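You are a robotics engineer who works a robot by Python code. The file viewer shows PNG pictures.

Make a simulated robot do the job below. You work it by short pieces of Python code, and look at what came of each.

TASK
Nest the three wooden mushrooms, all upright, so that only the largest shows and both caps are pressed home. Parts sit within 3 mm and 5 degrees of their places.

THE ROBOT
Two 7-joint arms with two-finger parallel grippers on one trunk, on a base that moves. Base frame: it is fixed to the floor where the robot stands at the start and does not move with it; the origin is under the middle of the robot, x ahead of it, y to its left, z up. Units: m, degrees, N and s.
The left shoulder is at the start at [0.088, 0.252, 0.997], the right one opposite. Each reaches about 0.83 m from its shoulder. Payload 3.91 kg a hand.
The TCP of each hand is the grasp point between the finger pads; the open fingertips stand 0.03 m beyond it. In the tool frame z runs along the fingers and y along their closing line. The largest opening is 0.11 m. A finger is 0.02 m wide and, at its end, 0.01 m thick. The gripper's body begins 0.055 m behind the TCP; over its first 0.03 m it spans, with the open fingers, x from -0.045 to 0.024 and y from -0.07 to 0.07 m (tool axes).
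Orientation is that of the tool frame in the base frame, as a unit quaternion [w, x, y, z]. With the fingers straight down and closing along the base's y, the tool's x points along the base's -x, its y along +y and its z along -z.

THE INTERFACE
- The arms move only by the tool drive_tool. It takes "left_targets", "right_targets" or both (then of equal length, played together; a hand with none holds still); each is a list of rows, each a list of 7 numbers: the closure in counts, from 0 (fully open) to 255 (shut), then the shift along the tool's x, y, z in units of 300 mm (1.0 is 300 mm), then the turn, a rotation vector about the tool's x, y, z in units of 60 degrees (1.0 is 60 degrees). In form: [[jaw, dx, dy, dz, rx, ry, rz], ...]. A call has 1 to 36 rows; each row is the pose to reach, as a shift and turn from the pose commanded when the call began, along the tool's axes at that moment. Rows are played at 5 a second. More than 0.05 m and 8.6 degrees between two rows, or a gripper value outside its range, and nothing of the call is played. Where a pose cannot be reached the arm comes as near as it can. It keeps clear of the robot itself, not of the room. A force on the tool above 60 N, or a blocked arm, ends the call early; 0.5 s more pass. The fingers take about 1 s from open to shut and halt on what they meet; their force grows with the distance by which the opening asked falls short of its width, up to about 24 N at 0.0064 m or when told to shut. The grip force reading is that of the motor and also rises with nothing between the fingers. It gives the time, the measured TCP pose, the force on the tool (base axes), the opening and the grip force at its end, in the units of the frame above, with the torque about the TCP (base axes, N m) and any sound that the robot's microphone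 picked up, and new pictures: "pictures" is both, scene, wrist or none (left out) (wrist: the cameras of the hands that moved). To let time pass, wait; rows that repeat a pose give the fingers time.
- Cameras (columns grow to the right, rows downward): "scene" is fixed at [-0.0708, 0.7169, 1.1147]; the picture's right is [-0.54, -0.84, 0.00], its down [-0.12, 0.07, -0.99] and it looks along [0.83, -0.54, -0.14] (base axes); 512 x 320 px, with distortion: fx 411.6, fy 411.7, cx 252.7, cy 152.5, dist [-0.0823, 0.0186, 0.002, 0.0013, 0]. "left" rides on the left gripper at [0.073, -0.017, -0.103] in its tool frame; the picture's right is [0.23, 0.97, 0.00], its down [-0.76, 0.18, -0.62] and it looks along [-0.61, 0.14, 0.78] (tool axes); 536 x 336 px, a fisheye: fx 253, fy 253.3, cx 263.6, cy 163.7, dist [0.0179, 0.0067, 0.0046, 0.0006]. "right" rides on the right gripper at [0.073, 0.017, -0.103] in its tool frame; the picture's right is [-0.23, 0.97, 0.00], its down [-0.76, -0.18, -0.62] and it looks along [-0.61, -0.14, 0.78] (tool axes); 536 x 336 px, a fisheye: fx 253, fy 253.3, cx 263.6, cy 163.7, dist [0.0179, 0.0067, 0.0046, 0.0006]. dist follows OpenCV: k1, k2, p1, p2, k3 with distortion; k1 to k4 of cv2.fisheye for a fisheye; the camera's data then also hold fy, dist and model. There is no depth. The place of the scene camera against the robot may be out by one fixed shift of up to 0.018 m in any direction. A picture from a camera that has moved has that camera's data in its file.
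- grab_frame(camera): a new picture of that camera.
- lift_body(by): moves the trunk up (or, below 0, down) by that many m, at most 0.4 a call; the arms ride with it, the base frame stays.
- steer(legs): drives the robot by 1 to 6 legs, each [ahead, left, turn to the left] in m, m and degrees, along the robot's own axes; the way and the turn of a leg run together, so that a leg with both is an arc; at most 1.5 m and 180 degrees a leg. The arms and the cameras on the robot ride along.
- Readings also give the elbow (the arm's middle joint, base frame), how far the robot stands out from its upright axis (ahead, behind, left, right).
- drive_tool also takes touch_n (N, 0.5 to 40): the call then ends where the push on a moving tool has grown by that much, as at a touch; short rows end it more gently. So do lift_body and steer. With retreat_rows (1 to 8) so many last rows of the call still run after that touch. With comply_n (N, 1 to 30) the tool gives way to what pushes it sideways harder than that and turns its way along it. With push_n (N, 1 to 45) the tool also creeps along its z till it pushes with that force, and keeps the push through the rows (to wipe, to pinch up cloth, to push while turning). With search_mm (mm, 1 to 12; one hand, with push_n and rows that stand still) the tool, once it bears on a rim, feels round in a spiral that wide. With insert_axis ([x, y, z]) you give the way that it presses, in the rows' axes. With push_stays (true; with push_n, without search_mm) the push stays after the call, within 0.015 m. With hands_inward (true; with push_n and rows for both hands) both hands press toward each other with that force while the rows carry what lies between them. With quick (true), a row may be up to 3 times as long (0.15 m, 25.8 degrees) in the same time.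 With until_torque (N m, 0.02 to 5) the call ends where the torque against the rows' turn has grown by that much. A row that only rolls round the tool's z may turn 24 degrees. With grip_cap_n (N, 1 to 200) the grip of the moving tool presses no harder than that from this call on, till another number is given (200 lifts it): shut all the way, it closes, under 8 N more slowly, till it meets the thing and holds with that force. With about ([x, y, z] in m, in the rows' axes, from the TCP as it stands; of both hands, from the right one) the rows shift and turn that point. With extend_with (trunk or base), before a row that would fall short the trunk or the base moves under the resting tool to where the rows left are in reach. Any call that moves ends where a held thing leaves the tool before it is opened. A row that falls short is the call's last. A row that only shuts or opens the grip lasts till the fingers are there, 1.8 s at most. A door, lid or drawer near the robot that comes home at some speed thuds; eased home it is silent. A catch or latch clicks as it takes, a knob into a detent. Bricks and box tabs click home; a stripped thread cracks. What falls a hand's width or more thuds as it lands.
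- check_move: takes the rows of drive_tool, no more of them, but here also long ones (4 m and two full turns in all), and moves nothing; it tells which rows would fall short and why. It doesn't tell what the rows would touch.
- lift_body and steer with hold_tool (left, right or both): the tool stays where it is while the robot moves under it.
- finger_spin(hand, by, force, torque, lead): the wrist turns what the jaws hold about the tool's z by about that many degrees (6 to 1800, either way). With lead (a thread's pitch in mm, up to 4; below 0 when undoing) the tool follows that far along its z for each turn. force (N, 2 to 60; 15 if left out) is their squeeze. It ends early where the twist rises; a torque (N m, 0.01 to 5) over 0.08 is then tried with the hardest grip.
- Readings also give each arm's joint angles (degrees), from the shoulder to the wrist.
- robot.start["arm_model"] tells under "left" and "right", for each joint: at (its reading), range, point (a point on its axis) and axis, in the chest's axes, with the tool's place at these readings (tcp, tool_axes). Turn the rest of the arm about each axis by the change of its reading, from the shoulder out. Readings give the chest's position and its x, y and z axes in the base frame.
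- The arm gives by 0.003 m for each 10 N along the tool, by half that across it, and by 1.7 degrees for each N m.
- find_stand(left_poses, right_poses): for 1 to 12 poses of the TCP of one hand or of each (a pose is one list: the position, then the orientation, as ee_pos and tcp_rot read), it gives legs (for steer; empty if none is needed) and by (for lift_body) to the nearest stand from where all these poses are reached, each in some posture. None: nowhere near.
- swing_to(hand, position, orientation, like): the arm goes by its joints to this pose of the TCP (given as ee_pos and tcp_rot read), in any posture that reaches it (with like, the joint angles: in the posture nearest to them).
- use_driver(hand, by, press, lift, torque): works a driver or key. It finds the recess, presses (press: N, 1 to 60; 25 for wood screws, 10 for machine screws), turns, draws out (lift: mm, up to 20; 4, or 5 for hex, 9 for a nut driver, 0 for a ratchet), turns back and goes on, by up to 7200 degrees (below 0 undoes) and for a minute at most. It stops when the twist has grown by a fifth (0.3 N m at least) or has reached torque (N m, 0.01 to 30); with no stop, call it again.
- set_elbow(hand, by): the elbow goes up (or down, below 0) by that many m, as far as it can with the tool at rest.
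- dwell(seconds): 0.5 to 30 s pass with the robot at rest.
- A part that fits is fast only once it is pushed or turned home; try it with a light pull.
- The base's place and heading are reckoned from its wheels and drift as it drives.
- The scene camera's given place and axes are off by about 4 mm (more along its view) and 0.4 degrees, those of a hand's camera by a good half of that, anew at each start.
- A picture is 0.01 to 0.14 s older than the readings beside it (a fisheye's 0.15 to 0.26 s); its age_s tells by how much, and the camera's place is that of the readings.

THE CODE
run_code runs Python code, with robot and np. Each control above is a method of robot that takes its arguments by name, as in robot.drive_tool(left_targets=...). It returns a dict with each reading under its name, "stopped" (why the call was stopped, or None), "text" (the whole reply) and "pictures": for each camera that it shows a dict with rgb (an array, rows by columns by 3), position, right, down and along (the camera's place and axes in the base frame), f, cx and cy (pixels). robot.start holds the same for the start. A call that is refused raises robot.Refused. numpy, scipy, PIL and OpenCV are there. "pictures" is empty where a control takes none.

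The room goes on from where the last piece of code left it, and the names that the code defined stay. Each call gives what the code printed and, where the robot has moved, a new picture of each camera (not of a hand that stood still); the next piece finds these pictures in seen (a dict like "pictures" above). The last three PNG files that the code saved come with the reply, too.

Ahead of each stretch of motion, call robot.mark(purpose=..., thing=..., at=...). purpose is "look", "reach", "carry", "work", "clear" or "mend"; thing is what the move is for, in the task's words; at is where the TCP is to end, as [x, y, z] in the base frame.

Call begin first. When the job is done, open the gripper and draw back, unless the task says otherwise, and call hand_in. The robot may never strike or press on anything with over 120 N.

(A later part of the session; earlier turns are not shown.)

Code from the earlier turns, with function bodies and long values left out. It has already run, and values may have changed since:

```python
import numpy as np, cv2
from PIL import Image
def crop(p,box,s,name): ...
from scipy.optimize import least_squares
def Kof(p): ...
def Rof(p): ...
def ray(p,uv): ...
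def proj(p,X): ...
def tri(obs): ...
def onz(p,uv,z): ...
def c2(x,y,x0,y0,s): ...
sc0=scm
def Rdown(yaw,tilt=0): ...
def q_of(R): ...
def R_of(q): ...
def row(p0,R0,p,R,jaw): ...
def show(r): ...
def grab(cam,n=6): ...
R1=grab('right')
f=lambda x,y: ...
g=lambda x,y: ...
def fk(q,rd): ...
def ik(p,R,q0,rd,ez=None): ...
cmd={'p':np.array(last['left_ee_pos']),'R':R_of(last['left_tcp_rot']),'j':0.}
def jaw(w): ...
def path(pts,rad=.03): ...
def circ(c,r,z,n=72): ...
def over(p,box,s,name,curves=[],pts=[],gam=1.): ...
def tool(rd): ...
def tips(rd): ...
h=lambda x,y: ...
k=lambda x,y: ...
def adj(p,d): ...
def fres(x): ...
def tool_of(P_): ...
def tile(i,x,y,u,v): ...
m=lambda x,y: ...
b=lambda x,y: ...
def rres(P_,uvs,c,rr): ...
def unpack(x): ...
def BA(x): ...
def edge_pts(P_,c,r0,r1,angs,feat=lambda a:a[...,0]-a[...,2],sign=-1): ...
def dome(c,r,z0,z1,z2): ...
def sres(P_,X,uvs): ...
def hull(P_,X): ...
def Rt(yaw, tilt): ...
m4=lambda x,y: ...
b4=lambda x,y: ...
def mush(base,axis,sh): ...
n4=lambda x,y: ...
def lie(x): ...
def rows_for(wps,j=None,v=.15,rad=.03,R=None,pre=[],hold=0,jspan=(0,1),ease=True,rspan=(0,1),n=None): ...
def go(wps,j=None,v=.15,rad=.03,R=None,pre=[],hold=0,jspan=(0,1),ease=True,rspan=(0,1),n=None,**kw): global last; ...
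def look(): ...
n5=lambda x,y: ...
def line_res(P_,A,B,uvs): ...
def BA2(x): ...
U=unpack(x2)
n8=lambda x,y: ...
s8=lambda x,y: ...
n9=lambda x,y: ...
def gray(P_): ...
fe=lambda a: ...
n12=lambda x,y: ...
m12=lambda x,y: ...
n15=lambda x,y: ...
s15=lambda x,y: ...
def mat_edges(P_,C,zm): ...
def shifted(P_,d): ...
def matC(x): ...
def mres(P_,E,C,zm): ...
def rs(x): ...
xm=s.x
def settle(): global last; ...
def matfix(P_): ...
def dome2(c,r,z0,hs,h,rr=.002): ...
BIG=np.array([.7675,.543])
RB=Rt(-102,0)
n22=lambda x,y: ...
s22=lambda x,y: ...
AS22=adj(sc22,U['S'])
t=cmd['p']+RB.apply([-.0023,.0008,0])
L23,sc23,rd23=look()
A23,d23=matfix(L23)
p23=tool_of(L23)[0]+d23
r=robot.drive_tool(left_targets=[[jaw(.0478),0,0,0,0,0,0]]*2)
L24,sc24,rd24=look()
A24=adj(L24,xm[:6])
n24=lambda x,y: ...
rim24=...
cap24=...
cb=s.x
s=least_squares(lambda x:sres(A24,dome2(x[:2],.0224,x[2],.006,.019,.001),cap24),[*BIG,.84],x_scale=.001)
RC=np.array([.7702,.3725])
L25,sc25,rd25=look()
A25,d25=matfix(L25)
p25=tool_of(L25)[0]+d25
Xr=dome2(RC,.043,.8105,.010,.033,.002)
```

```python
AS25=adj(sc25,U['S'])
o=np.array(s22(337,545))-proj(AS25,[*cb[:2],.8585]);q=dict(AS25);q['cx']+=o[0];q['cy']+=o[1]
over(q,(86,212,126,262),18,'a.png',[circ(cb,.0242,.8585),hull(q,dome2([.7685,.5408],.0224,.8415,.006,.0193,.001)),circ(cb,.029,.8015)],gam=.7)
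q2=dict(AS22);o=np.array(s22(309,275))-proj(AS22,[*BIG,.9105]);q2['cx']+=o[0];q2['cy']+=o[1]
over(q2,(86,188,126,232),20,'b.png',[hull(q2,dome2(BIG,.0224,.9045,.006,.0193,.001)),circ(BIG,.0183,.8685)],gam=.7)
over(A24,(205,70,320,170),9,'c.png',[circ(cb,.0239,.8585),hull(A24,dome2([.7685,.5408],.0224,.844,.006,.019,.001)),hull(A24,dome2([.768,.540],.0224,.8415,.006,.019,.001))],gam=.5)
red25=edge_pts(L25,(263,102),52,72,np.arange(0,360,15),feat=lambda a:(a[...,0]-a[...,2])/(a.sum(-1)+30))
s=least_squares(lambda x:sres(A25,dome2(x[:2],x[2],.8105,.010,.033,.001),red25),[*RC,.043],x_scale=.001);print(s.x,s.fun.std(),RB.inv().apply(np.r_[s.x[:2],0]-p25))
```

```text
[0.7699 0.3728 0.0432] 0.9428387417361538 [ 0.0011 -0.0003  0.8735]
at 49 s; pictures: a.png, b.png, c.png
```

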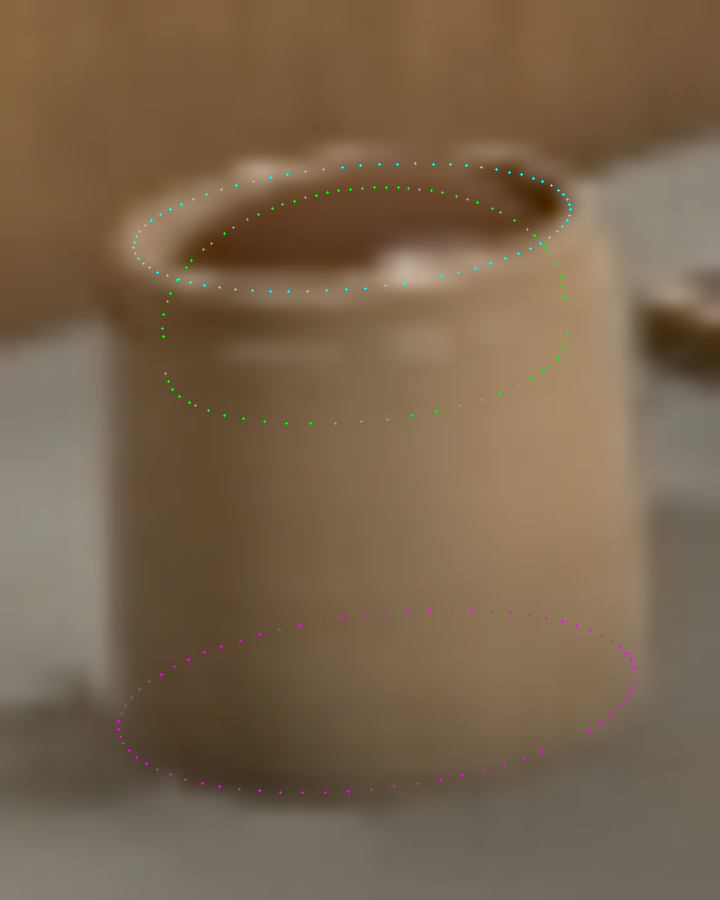

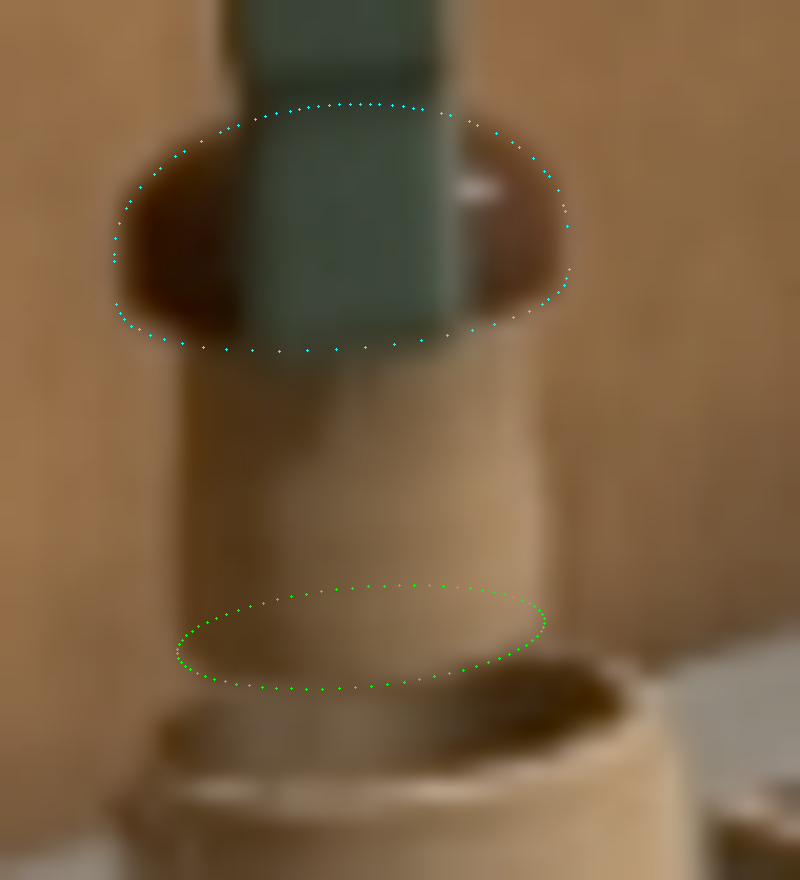

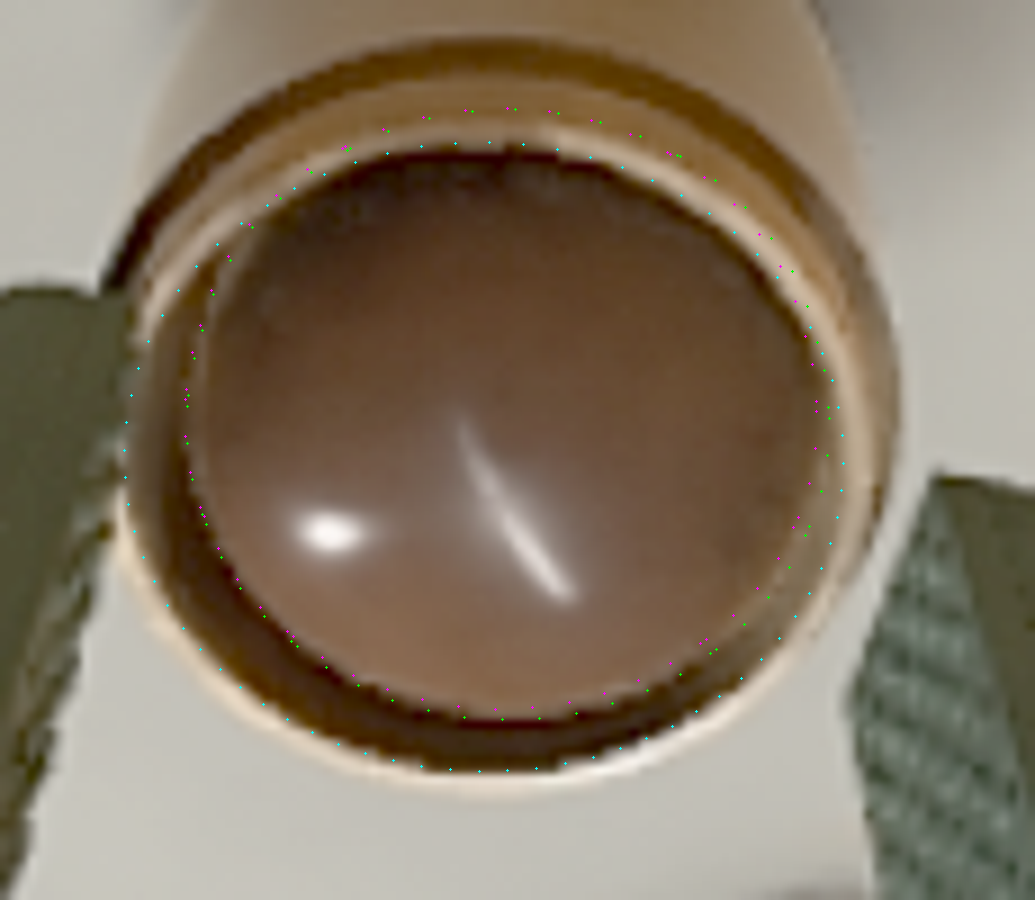

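```python
t=cmd['p']+RB.apply([.001,-.0003,0])
rows,_,_=rows_for([[t[0],t[1],.8438]],n=5)
rows+=[rows[-1]]+[[255]+rows[-1][1:]]*2
r=robot.drive_tool(left_targets=rows,grip_cap_n=200);last=r;cmd.update(p=np.array([t[0],t[1],.8438]),j=255);print([l for l in r['text'].split('\n') if not l.startswith(('right','chest'))])
L26,sc26,rd26=look();A26,d26=matfix(L26);p26=tool_of(L26)[0]+d26;print(p26)
over(A26,(160,30,370,210),5,'a.png',[hull(A26,dome2([.7699,.3728],.0432,.8105,.010,.033,.001))],gam=.6)
over(adj(sc26,U['S']),(80,185,215,265),8,'b.png',gam=.6)
```

```text
['clock: 51.0', 'left_ee_pos: [0.77, 0.3749, 0.8423]', 'left_tcp_rot: [0.001, 0.776, 0.631, -0.002]', 'left_contact_force: [-0.1, 0.1, -0.2]', 'left_mean force: [-0.18, 0.02, -0.09]', 'left_ft_torque: [-0.03, 0.0, -0.01]', 'left_gripper_width: 0.0871', 'left_finger_force: 23.6', 'left_joint angles: [-1.1, 95.8, 38.8, 99.4, 95.1, -90.9, -76.9]', 'left_elbow: [0.4813, 0.4764, 1.0233]', "left joints allow a turn about the tool's z of: [90.0, -240.0]", 'trunk travel left (down, up): [-0.257, 0.257]', 'robot x, y, heading: [0.2276, -0.0611, -12.2]', 'stands out: [0.503, 0.321, 0.642, 0.32]']
tool [0.7701 0.3742 0.8439] minus cmd [-0.      0.0007  0.0001] rot err [-0.27  0.05  0.2 ]
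mat shift [-0.0008 -0.0015 -0.002 ] [6, 0, 34, 21]
[0.7693 0.3727 0.8419]
at 51 s; pictures: scene, left, a.png, b.png
```

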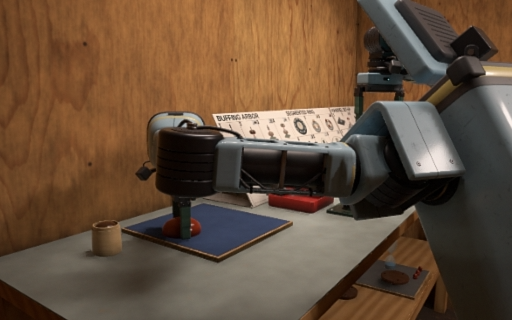

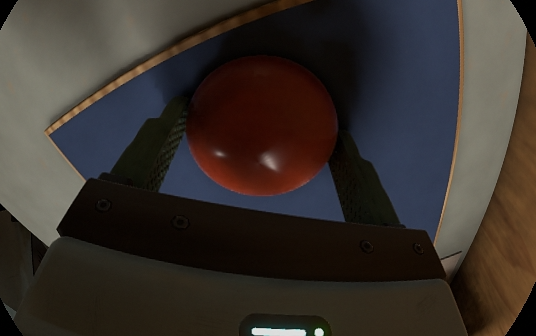

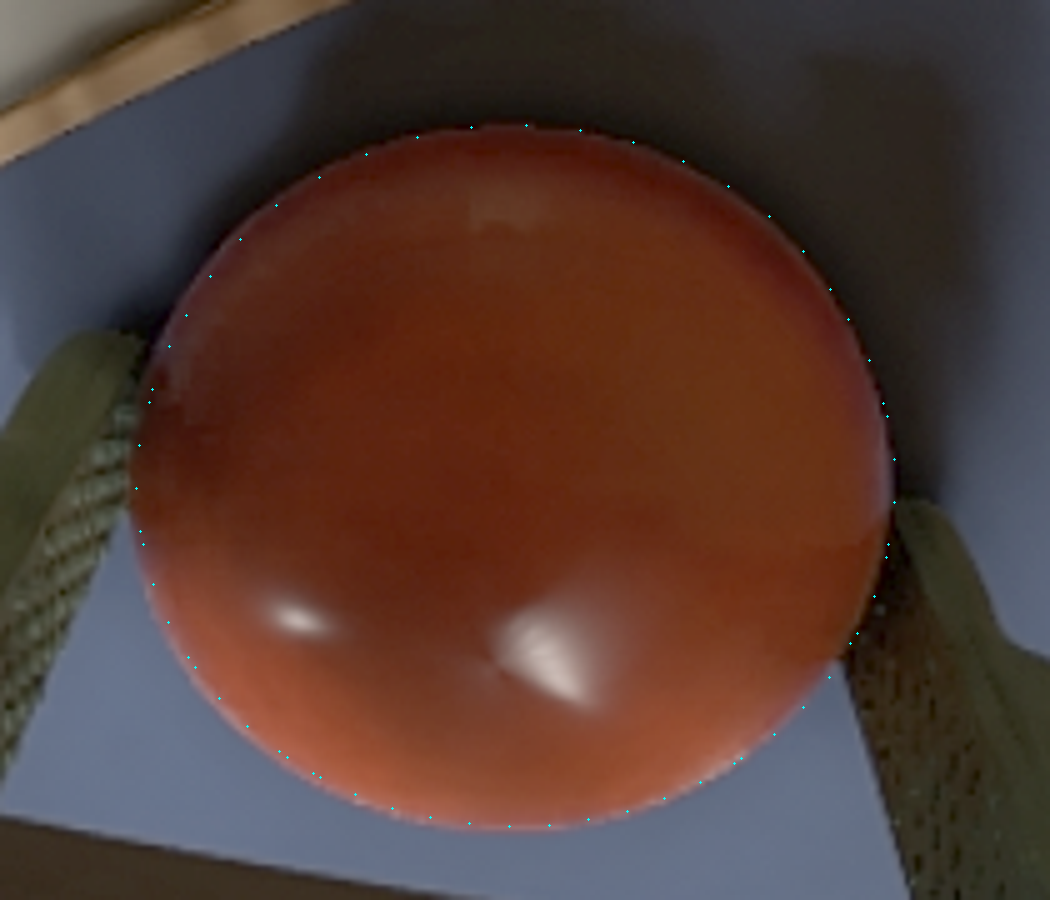

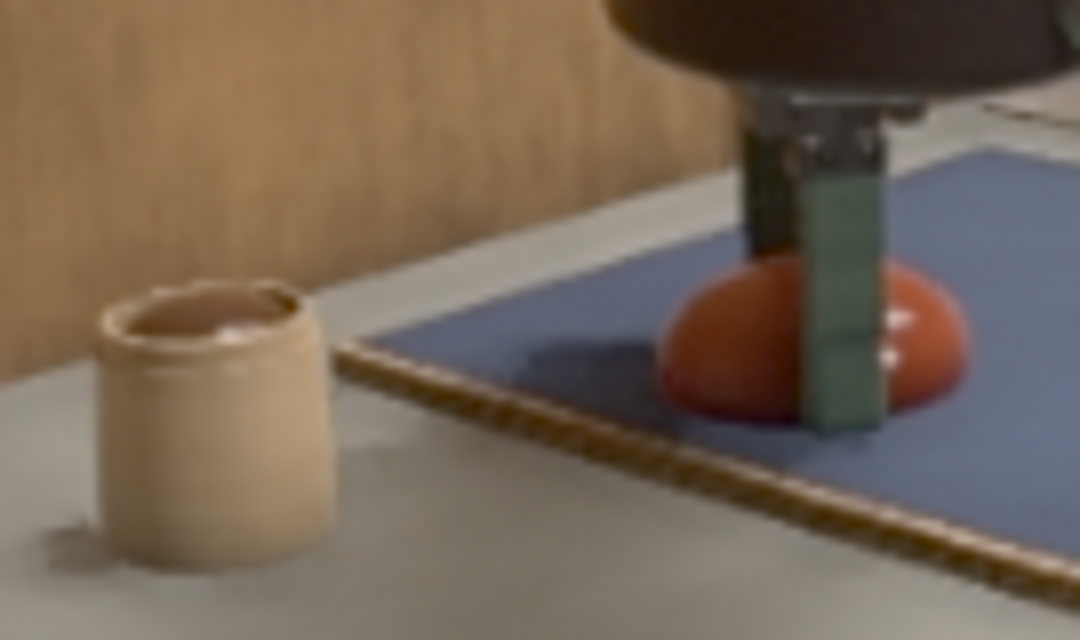

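```python
BIG=np.array([.7668,.5413])
robot.mark(purpose='carry',thing='largest mushroom cap',at=[*map(float,BIG),.883])
go([[.7701,.378,.922],[*BIG,.922],[*BIG,.905]],v=.11,rad=.045,hold=2)
L27,sc27,rd27=look();A27,d27=matfix(L27);p27=tool_of(L27)[0]+d27;print(p27)
over(A27,(160,20,370,210),5,'a.png',gam=.6)
over(adj(sc27,U['S']),(75,185,140,265),13,'b.png',gam=.7)
```

```text
clock: 53.7
left_ee_pos: [0.7655, 0.5415, 0.9053]
left_tcp_rot: [-0.001, 0.776, 0.63, 0.001]
left_contact_force: [-0.1, -0.4, -1.0]
left_mean force: [-0.51, -0.24, -1.63]
left_ft_torque: [0.05, -0.02, -0.03]
left_gripper_width: 0.0871
left_finger_force: 23.8
left_joint angles: [8.2, 94.6, 39.8, 69.6, 89.6, -102.7, -107.7]
left_elbow: [0.4718, 0.4796, 1.0269]
robot x, y, heading: [0.2276, -0.0611, -12.2]
chest position: [0.2928, -0.078, 1.0099]
tool [0.7662 0.5389 0.9048] minus cmd [-0.0006 -0.0024 -0.0002] rot err [-0.01 -0.01  0.08]
mat shift [-0.0003  0.0007 -0.0007] [0, 0, 0, 6]
[0.7659 0.5396 0.9041]
at 54 s; pictures: scene, left, a.png, b.png
```

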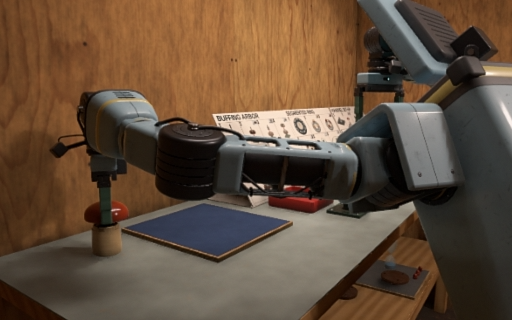

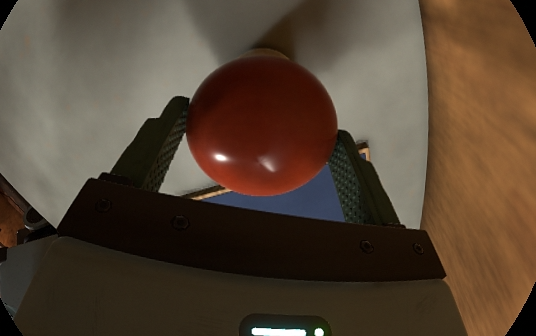

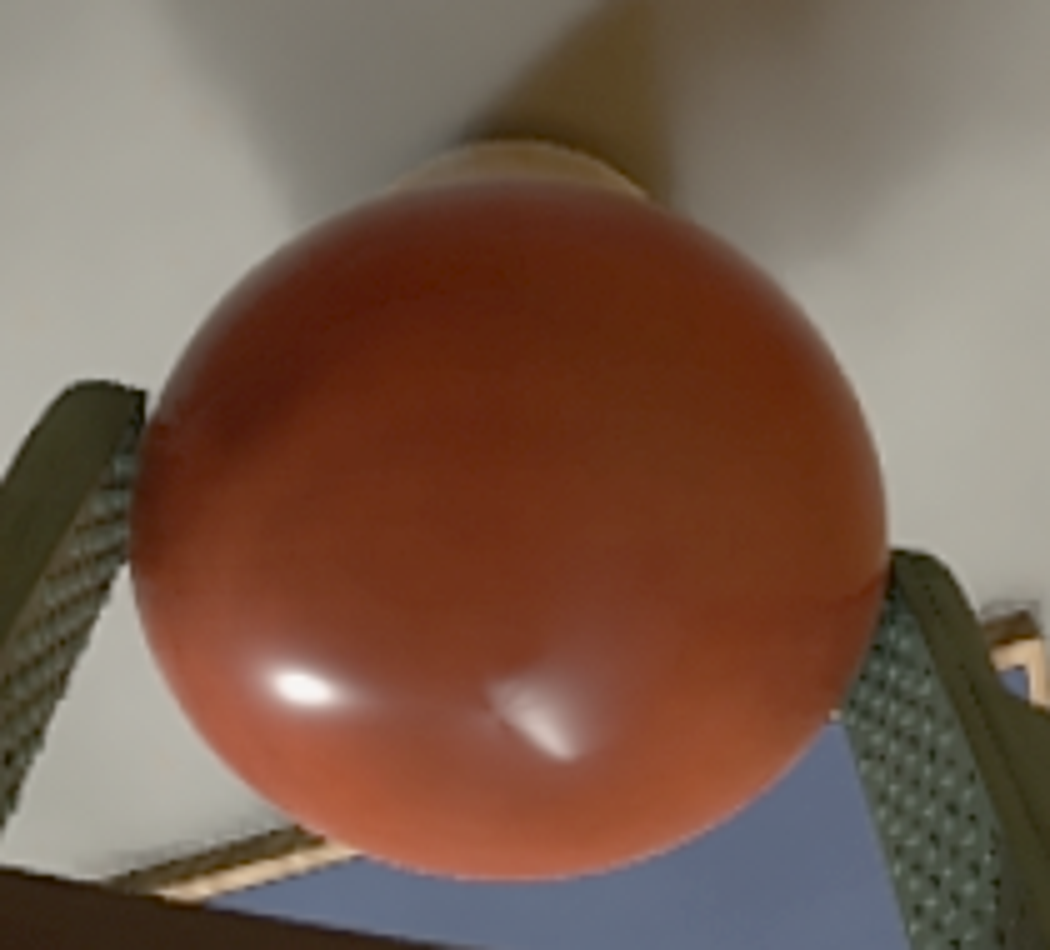

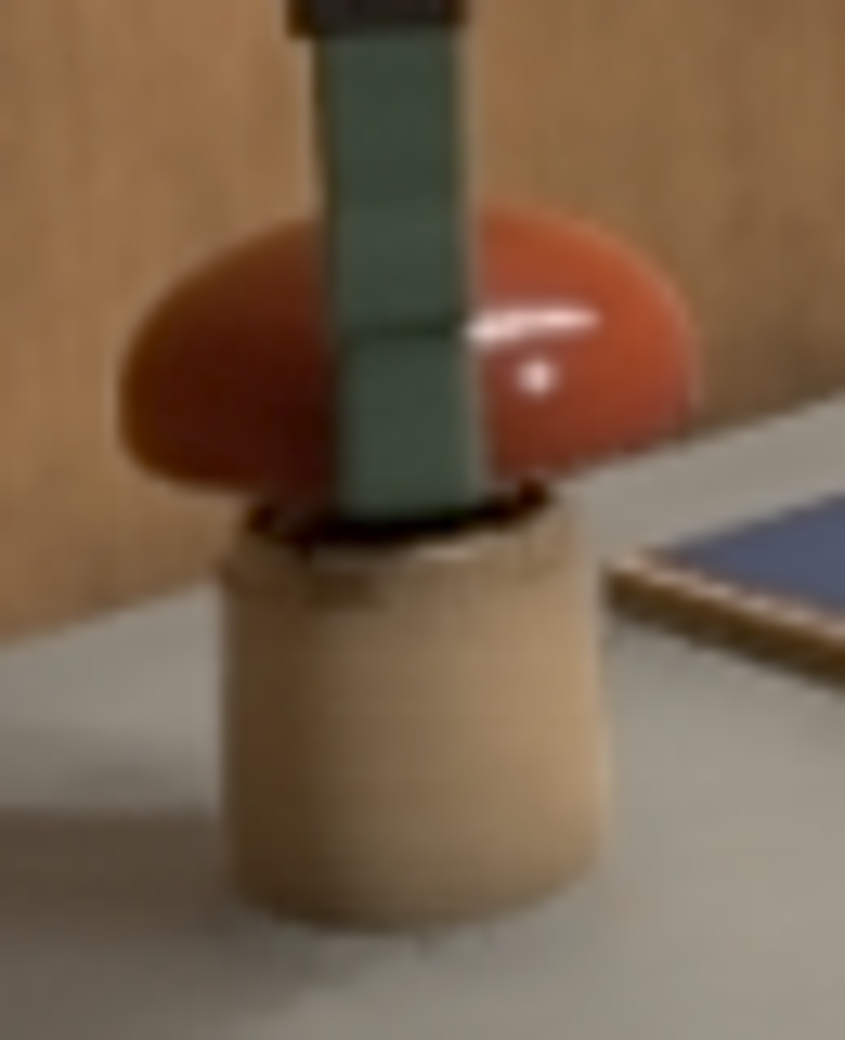

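```python
n27=lambda x,y:c2(x,y,160,20,5); s27=lambda x,y:c2(x,y,75,185,13)
redf=lambda a:(a[...,0]-a[...,1])/(a.sum(-1)+30)
red27=edge_pts(L27,(262,125),62,82,np.r_[np.arange(35,170,10),np.arange(205,360,10)],feat=lambda a:-a[...,1])
s=least_squares(lambda x:sres(A27,dome2(x[:2],x[2],p27[2]-.0315,.010,.033,.001),red27),[*BIG,.043],x_scale=.001,loss='soft_l1');print('cap',s.x,s.fun.std(),RB.inv().apply(np.r_[s.x[:2],0]-p27));cc=s.x
bs24=[n24(*a) for a in [(300,165),(360,110),(430,83),(495,76),(560,85),(630,115),(690,170)]]
s=least_squares(lambda x:sres(A24,circ(cb,x[0],.8035),bs24),[.029],x_scale=.001);print('base r',s.x,s.fun.round(1));rb_=s.x[0]
bs27=[n27(*a) for a in [(410,178),(440,155),(480,141),(520,137),(560,145),(600,162),(635,190)]]
s=least_squares(lambda x:sres(A27,circ(x,rb_,.8035),bs27),BIG,x_scale=.001);print('base',s.x,s.fun.round(1),'move',RB.inv().apply(np.r_[s.x-cc[:2],0]))
AS27=adj(sc27,U['S'])
capS=[s27(*a) for a in [(118,410),(135,335),(200,265),(290,218),(520,200),(610,235),(675,300),(699,370),(690,420),(135,468),(200,492)]]
s=least_squares(lambda x:sres(AS27,dome2(BIG+RB.apply([x[0],0,0])[:2],x[2],x[1],.010,.033,.002),capS),[0,.872,.043],x_scale=.001);print('scene cap',s.x,s.fun.round(1))
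stS=[s27(*a) for a in [(220,600),(221,700),(222,820),(590,560),(603,670),(611,790),(400,932)]]
s=least_squares(lambda x:sres(AS27,np.vstack([circ(BIG+RB.apply([x[0],0,0])[:2],r_,z_+x[1]) for r_,z_ in [(x[2]-.001,.801),(x[2],.812),(x[3],.85)]]),stS),[0,0,.029,.028],x_scale=.001);print('scene stem',s.x,s.fun.round(1))
over(A27,(220,35,310,80),12,'a.png',[circ(cc,rb_,.8035)],gam=.7)
```

```text
cap [0.7654 0.5396 0.0432] 1.7108940236962802 [-0.     -0.0005  0.9041]
base r [0.0306] [-1.6 -0.   0.5  0.7  0.7  0.4 -0.6]
base [0.7665 0.5405] [-1.2  0.1  0.6  0.8  0.3 -0.1 -0.9] move [0.0011 0.0009 0.    ]
scene cap [-0.0007  0.8704  0.0444] [-0.1 -0.4 -0.   0.5  0.7  0.1 -0.6  0.1  0.4  0.3  0.1]
scene stem [ 0.0015 -0.0042  0.0302  0.0285] [-0.  -0.   0.  -0.1  0.1 -0.1  0. ]
at 54 s; pictures: a.png
```

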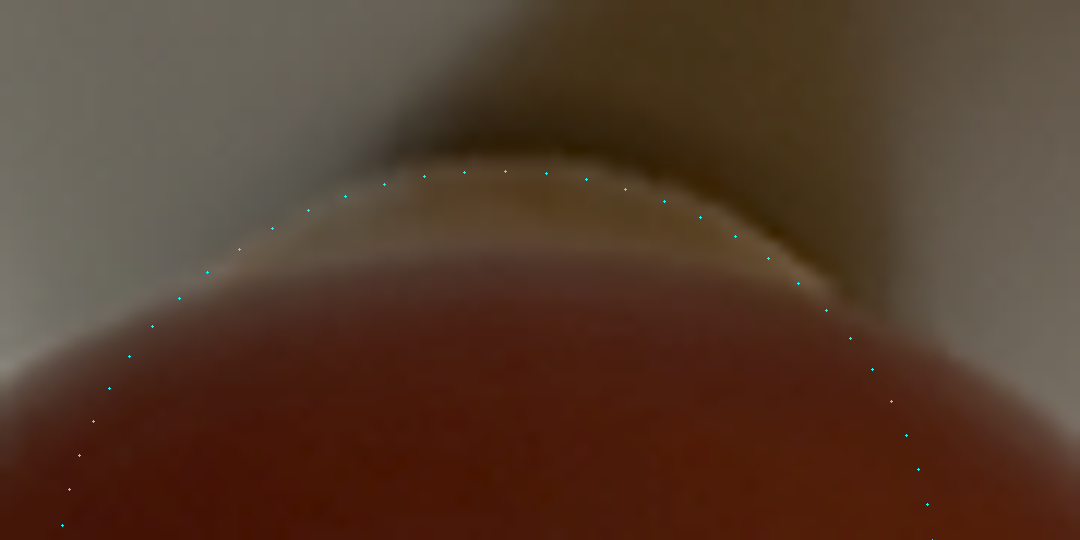

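```python
t=cmd['p']+RB.apply([.0016,.0008,0]);tB=t.copy()
robot.mark(purpose='work',thing='largest mushroom cap',at=[float(t[0]),float(t[1]),.882])
go([[t[0],t[1],.900],[t[0],t[1],.881]],n=8,rad=.002,ease=False,touch_n=5)
L28,sc28,rd28=look();A28=adj(L28,xm[:6])
over(A28,(160,20,370,210),5,'a.png',gam=.6)
over(sc28,(75,185,140,265),13,'b.png',gam=.7)
```

```text
clock: 56.0
left_ee_pos: [0.7676, 0.544, 0.8858]
left_tcp_rot: [0.0, 0.776, 0.63, 0.001]
left_contact_force: [-1.2, 0.4, 0.0]
left_ft_torque: [0.0, 0.03, 0.01]
left_gripper_width: 0.0871
left_finger_force: 23.8
left_joint angles: [7.0, 93.7, 38.5, 69.9, 89.8, -100.0, -107.9]
left_elbow: [0.4722, 0.4804, 1.0222]
robot x, y, heading: [0.2276, -0.0611, -12.2]
chest position: [0.2926, -0.078, 1.0099]
stopped in row 8 (left hand): the force on the tool changed by as much as was asked; the commanded pose now lies on the row's line, as far along as the tool got
tool [0.7679 0.542  0.886 ] minus cmd [ 0.0003 -0.002   0.0002] rot err [-0.17 -0.05  0.18]
at 56 s; pictures: scene, left, a.png, b.png
```

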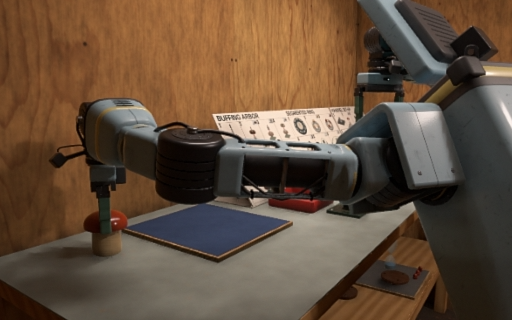

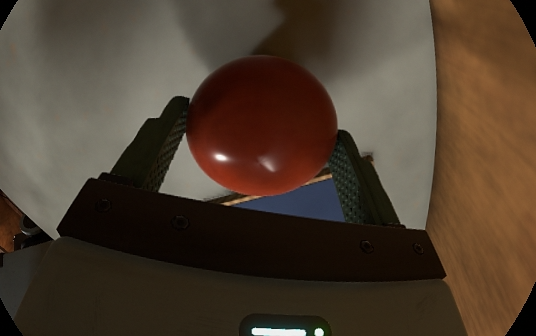

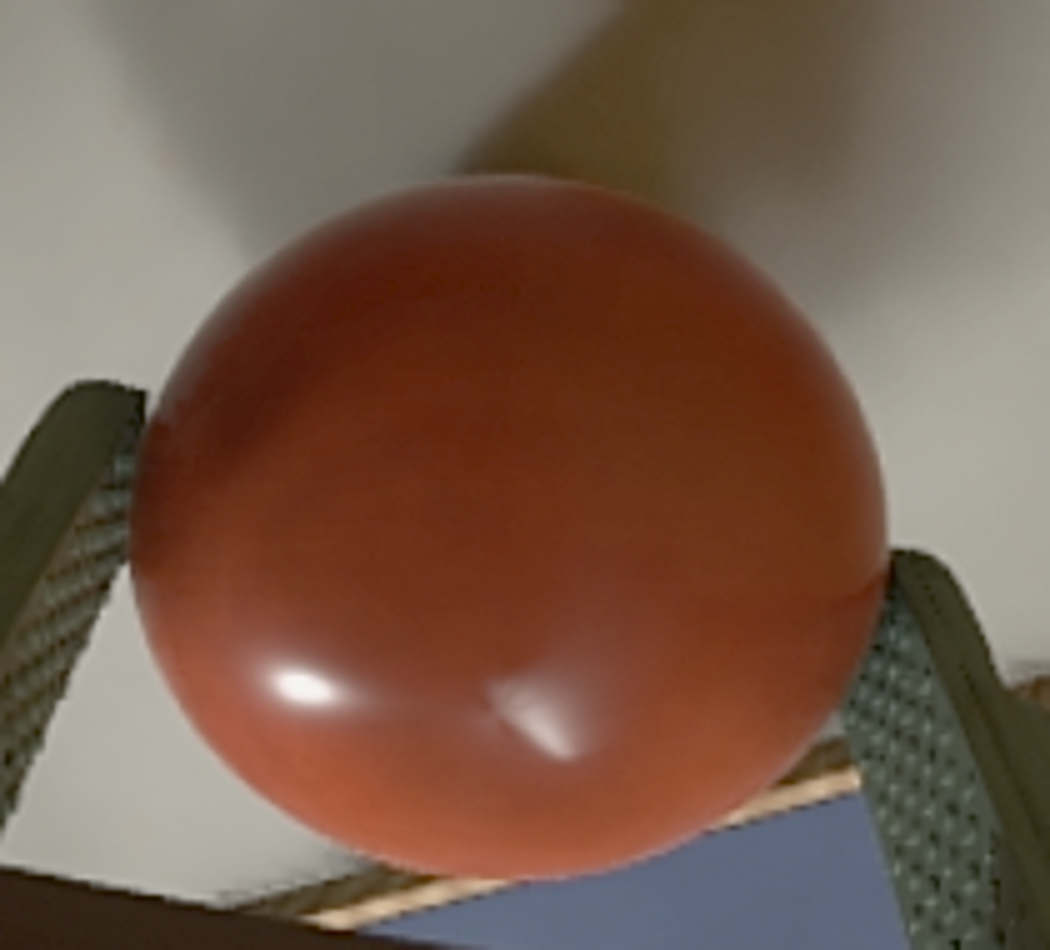

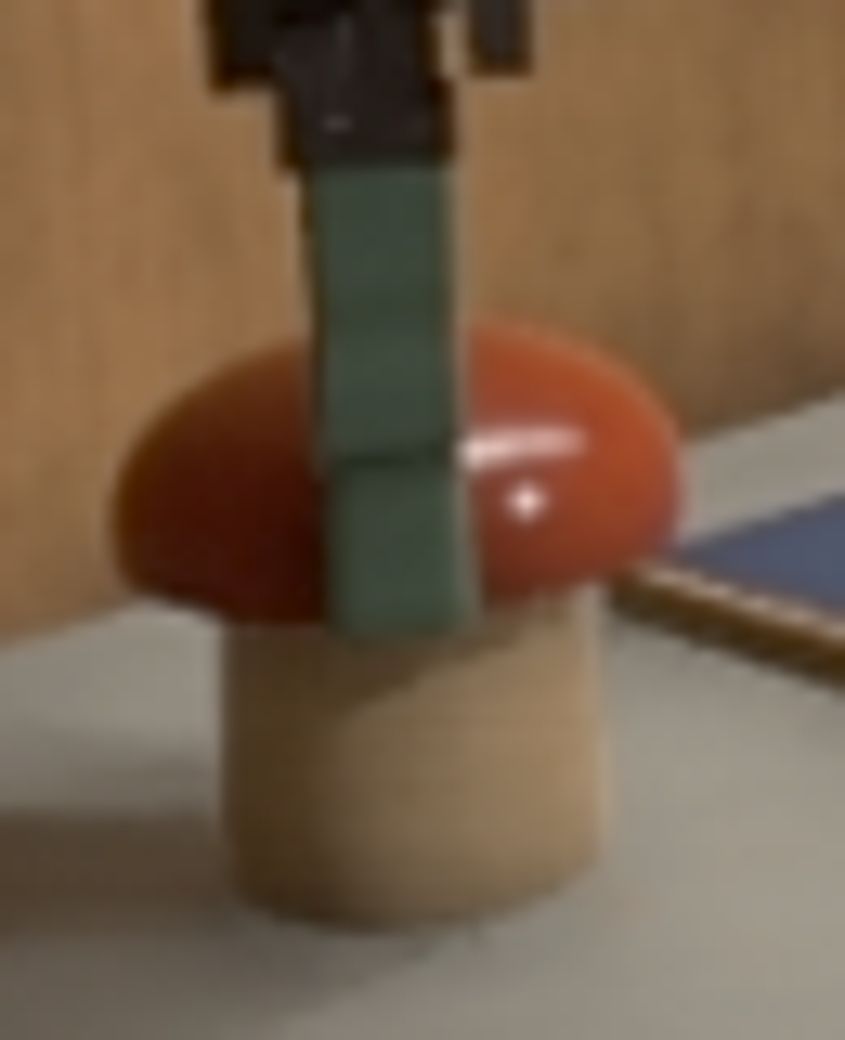

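```python
cmd['p']=np.array([tB[0],tB[1],.8858])
go([cmd['p']+[0,0,-.009]],n=4,ease=False,hold=2)
L29,sc29,rd29=look();A29=adj(L29,xm[:6])
over(A29,(160,20,370,210),5,'a.png',gam=.6)
over(sc29,(75,185,140,265),13,'b.png',gam=.7)
```

```text
clock: 57.3
left_ee_pos: [0.7682, 0.5428, 0.8845]
left_tcp_rot: [-0.002, 0.777, 0.63, 0.003]
left_contact_force: [-1.5, 3.5, 13.6]
left_mean force: [-1.65, 3.02, 14.02]
left_ft_torque: [0.07, 0.11, -0.01]
left_gripper_width: 0.0871
left_finger_force: 23.5
left_joint angles: [6.8, 93.7, 38.3, 70.1, 89.7, -99.6, -107.8]
left_elbow: [0.4699, 0.4801, 1.0218]
robot x, y, heading: [0.2276, -0.061, -12.2]
chest position: [0.2926, -0.078, 1.0095]
heard: snap
tool [0.7667 0.5419 0.8844] minus cmd [-0.0012 -0.0008  0.0076] rot err [ 0.19 -0.05  0.19]
at 57 s; pictures: scene, a.png, b.png
```

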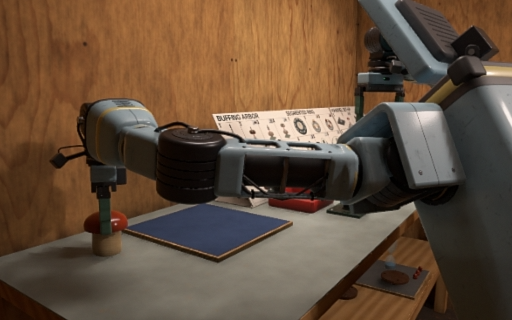

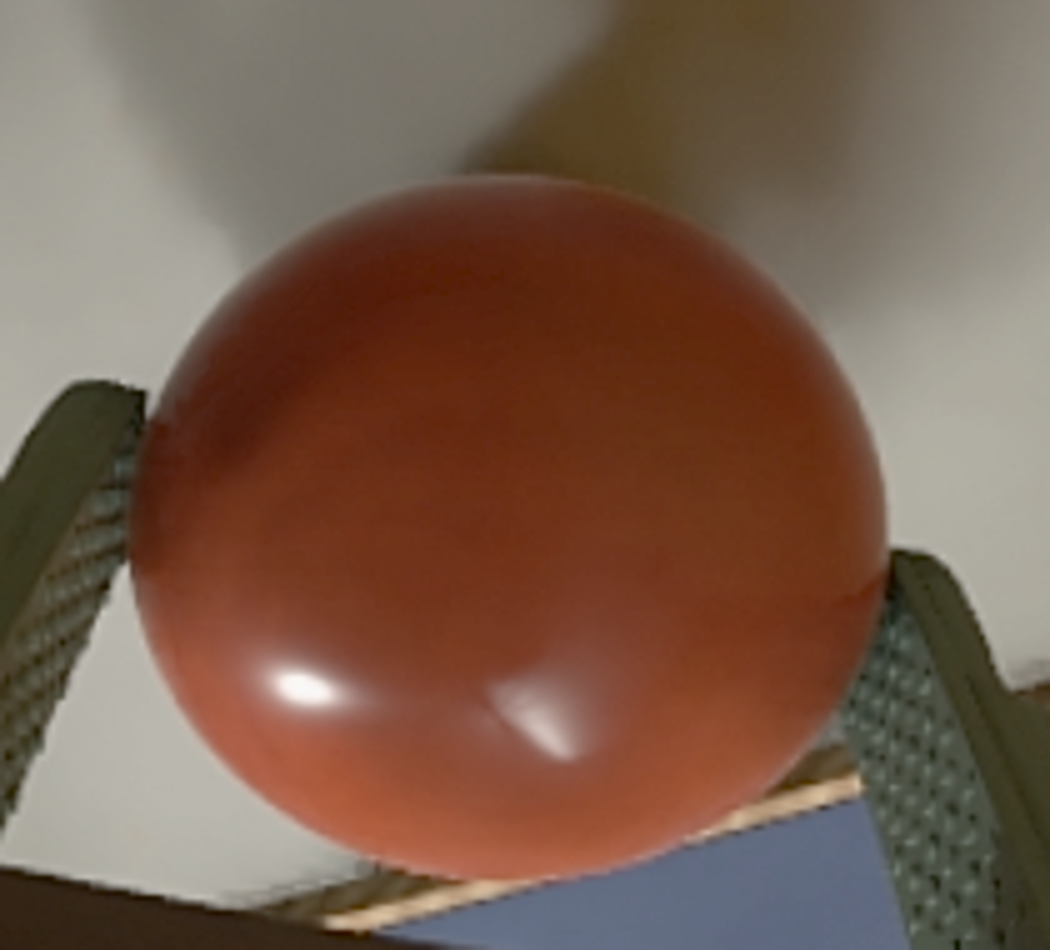

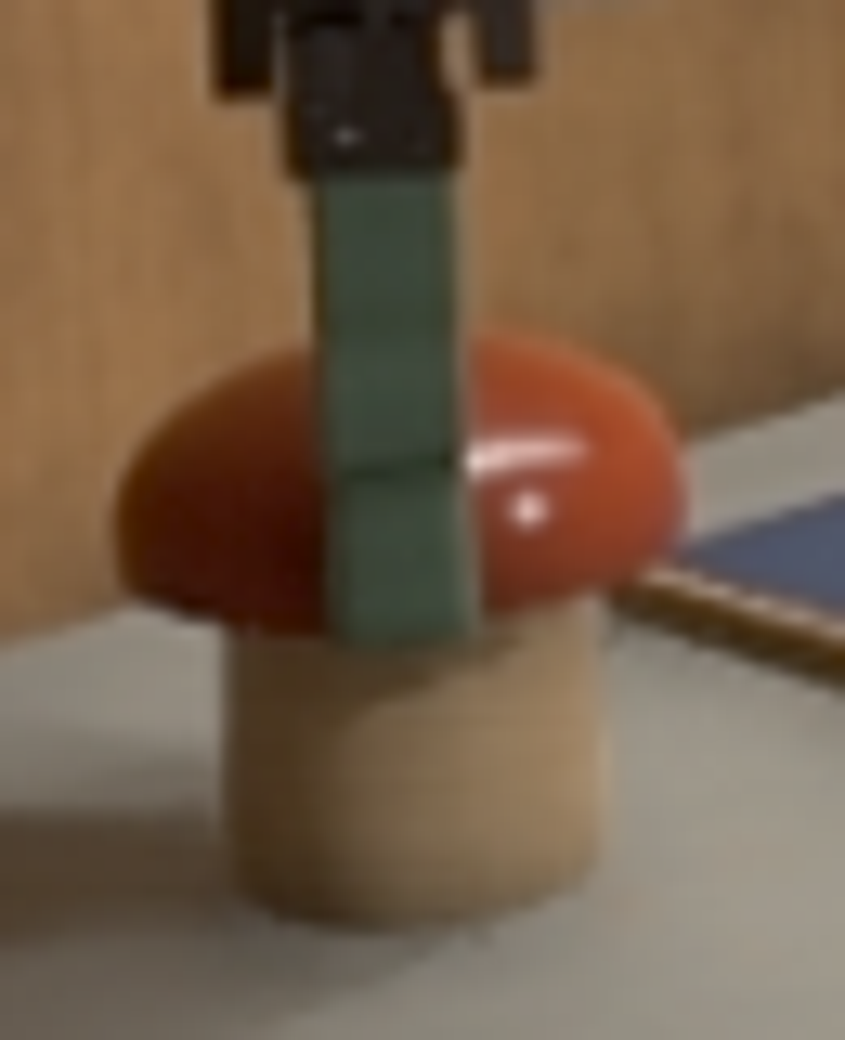

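```python
robot.mark(purpose='work',thing='largest mushroom cap',at=[float(tB[0]),float(tB[1]),.891])
go([[tB[0],tB[1],.891]],n=4,hold=1)
sc30=grab('scene')
a=over(sc29,(75,195,140,265),9,None,gam=.7);b_=over(sc30,(75,195,140,265),9,None,gam=.7)
W_=Image.new('RGB',(a.width*2,a.height));W_.paste(a,(0,0));W_.paste(b_,(a.width,0));W_.save('a.png')
```

```text
clock: 58.4
left_ee_pos: [0.7673, 0.5422, 0.8904]
left_tcp_rot: [0.0, 0.776, 0.63, 0.0]
left_contact_force: [-0.7, 0.2, -2.1]
left_ft_torque: [0.02, 0.05, 0.01]
left_gripper_width: 0.0871
left_finger_force: 23.9
left_joint angles: [7.4, 94.1, 38.4, 69.7, 89.9, -100.5, -108.0]
left_elbow: [0.4699, 0.4823, 1.0245]
robot x, y, heading: [0.2276, -0.0611, -12.2]
chest position: [0.2935, -0.0762, 1.0096]
at 58 s; pictures: scene, left, a.png
```

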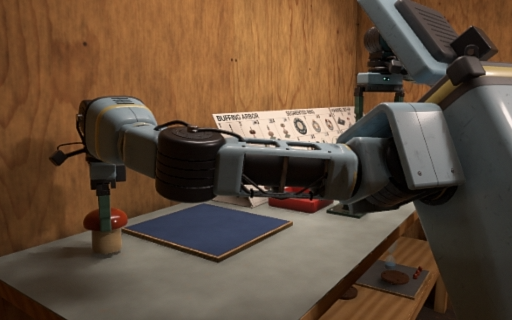

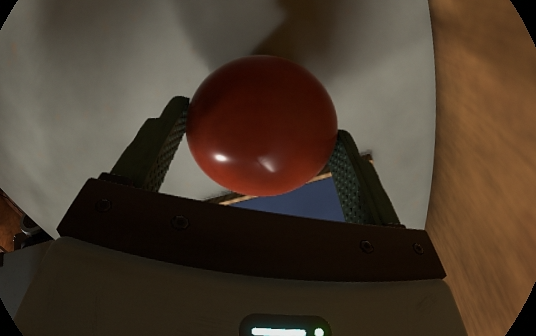

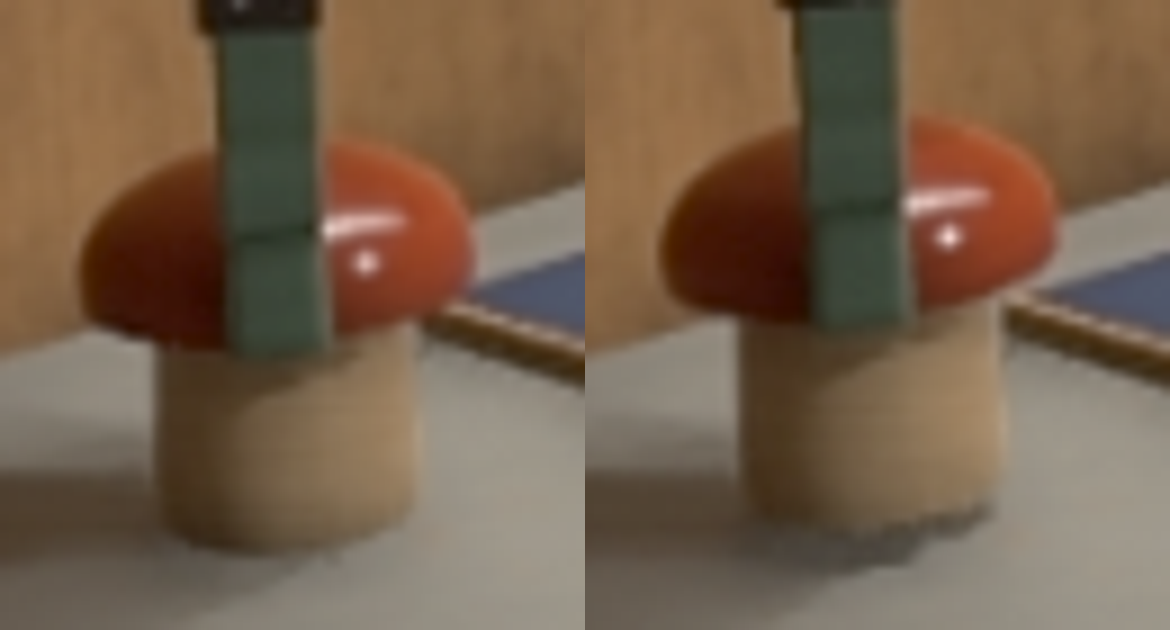

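```python
robot.mark(purpose='carry',thing='largest mushroom',at=[float(tB[0]),float(tB[1]),.884])
go([[tB[0],tB[1],.884]],n=3,hold=1)
robot.mark(purpose='clear',thing='largest mushroom',at=[.70,.47,.98])
r=robot.drive_tool(left_targets=[[jaw(.094),0,0,0,0,0,0],[0,0,0,0,0,0,0]]);last=r;cmd['j']=0.;print([l for l in r['text'].split('\n') if not l.startswith(('right','chest'))])
```

```text
clock: 59.3
left_ee_pos: [0.7677, 0.5416, 0.8846]
left_tcp_rot: [-0.001, 0.776, 0.63, 0.002]
left_contact_force: [0.3, -0.2, 1.1]
left_ft_torque: [0.03, 0.0, -0.02]
left_gripper_width: 0.0871
left_finger_force: 23.2
left_joint angles: [7.2, 93.6, 38.1, 70.2, 89.7, -99.7, -107.7]
left_elbow: [0.4672, 0.4824, 1.0219]
robot x, y, heading: [0.2276, -0.061, -12.2]
chest position: [0.2934, -0.0762, 1.0096]
['clock: 60.3', 'left_ee_pos: [0.7674, 0.5422, 0.8832]', 'left_tcp_rot: [-0.001, 0.776, 0.63, 0.002]', 'left_contact_force: [0.1, 0.4, -0.3]', 'left_mean force: [0.02, 0.21, 0.26]', 'left_ft_torque: [-0.03, 0.01, -0.03]', 'left_gripper_width: 0.1096', 'left_finger_force: 0.0', 'left_joint angles: [7.1, 93.5, 38.1, 70.2, 89.7, -99.6, -107.7]', 'left_elbow: [0.4703, 0.4822, 1.0209]', "left joints allow a turn about the tool's z of: [60.0, -280.0]", 'trunk travel left (down, up): [-0.257, 0.257]', 'robot x, y, heading: [0.2276, -0.0611, -12.2]', 'stands out: [0.488, 0.321, 0.805, 0.32]']
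at 60 s; pictures: scene, left
```

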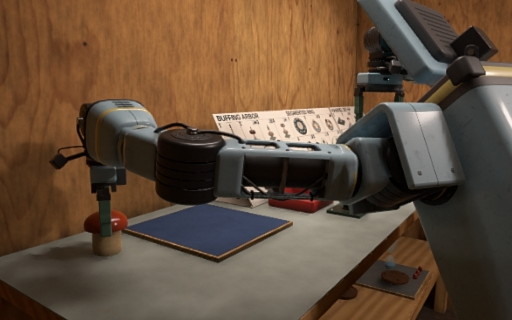

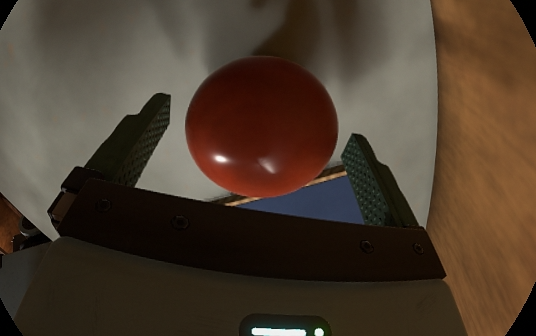

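```python
wp=[[tB[0],tB[1],.965],[.72,.46,.985]]
rows,_,_=rows_for(wp,v=.1,rad=.03);c=robot.check_move(left_targets=rows)['text'];print(c)
assert 'every row' in c
robot.mark(purpose='clear',thing='largest mushroom',at=wp[-1])
go(wp,v=.1,rad=.03)
scF=grab('scene')
over(scF,(70,190,150,265),10,'a.png',gam=.8)
a=over(sc0,(70,100,470,280),3,None);b_=over(scF,(70,100,470,280),3,None)
W_=Image.new('RGB',(a.width,a.height*2));W_.paste(a,(0,0));W_.paste(b_,(0,a.height));W_.save('b.png')
RF=grab('right');Image.fromarray(np.hstack([R1['rgb'],RF['rgb']])).save('c.png')
```

```text
every row is in reach
clock: 62.6
left_ee_pos: [0.7213, 0.4589, 0.9831]
left_tcp_rot: [-0.001, 0.776, 0.63, 0.002]
left_contact_force: [0.1, 0.3, 0.0]
left_ft_torque: [0.01, -0.01, -0.01]
left_gripper_width: 0.1096
left_finger_force: 0.0
left_joint angles: [62.2, 95.6, -0.9, 90.1, 95.3, -115.3, -90.0]
left_elbow: [0.4411, 0.4882, 1.0384]
robot x, y, heading: [0.2276, -0.0611, -12.2]
chest position: [0.2935, -0.0763, 1.0091]
at 63 s; pictures: scene, left, a.png, b.png, c.png
```

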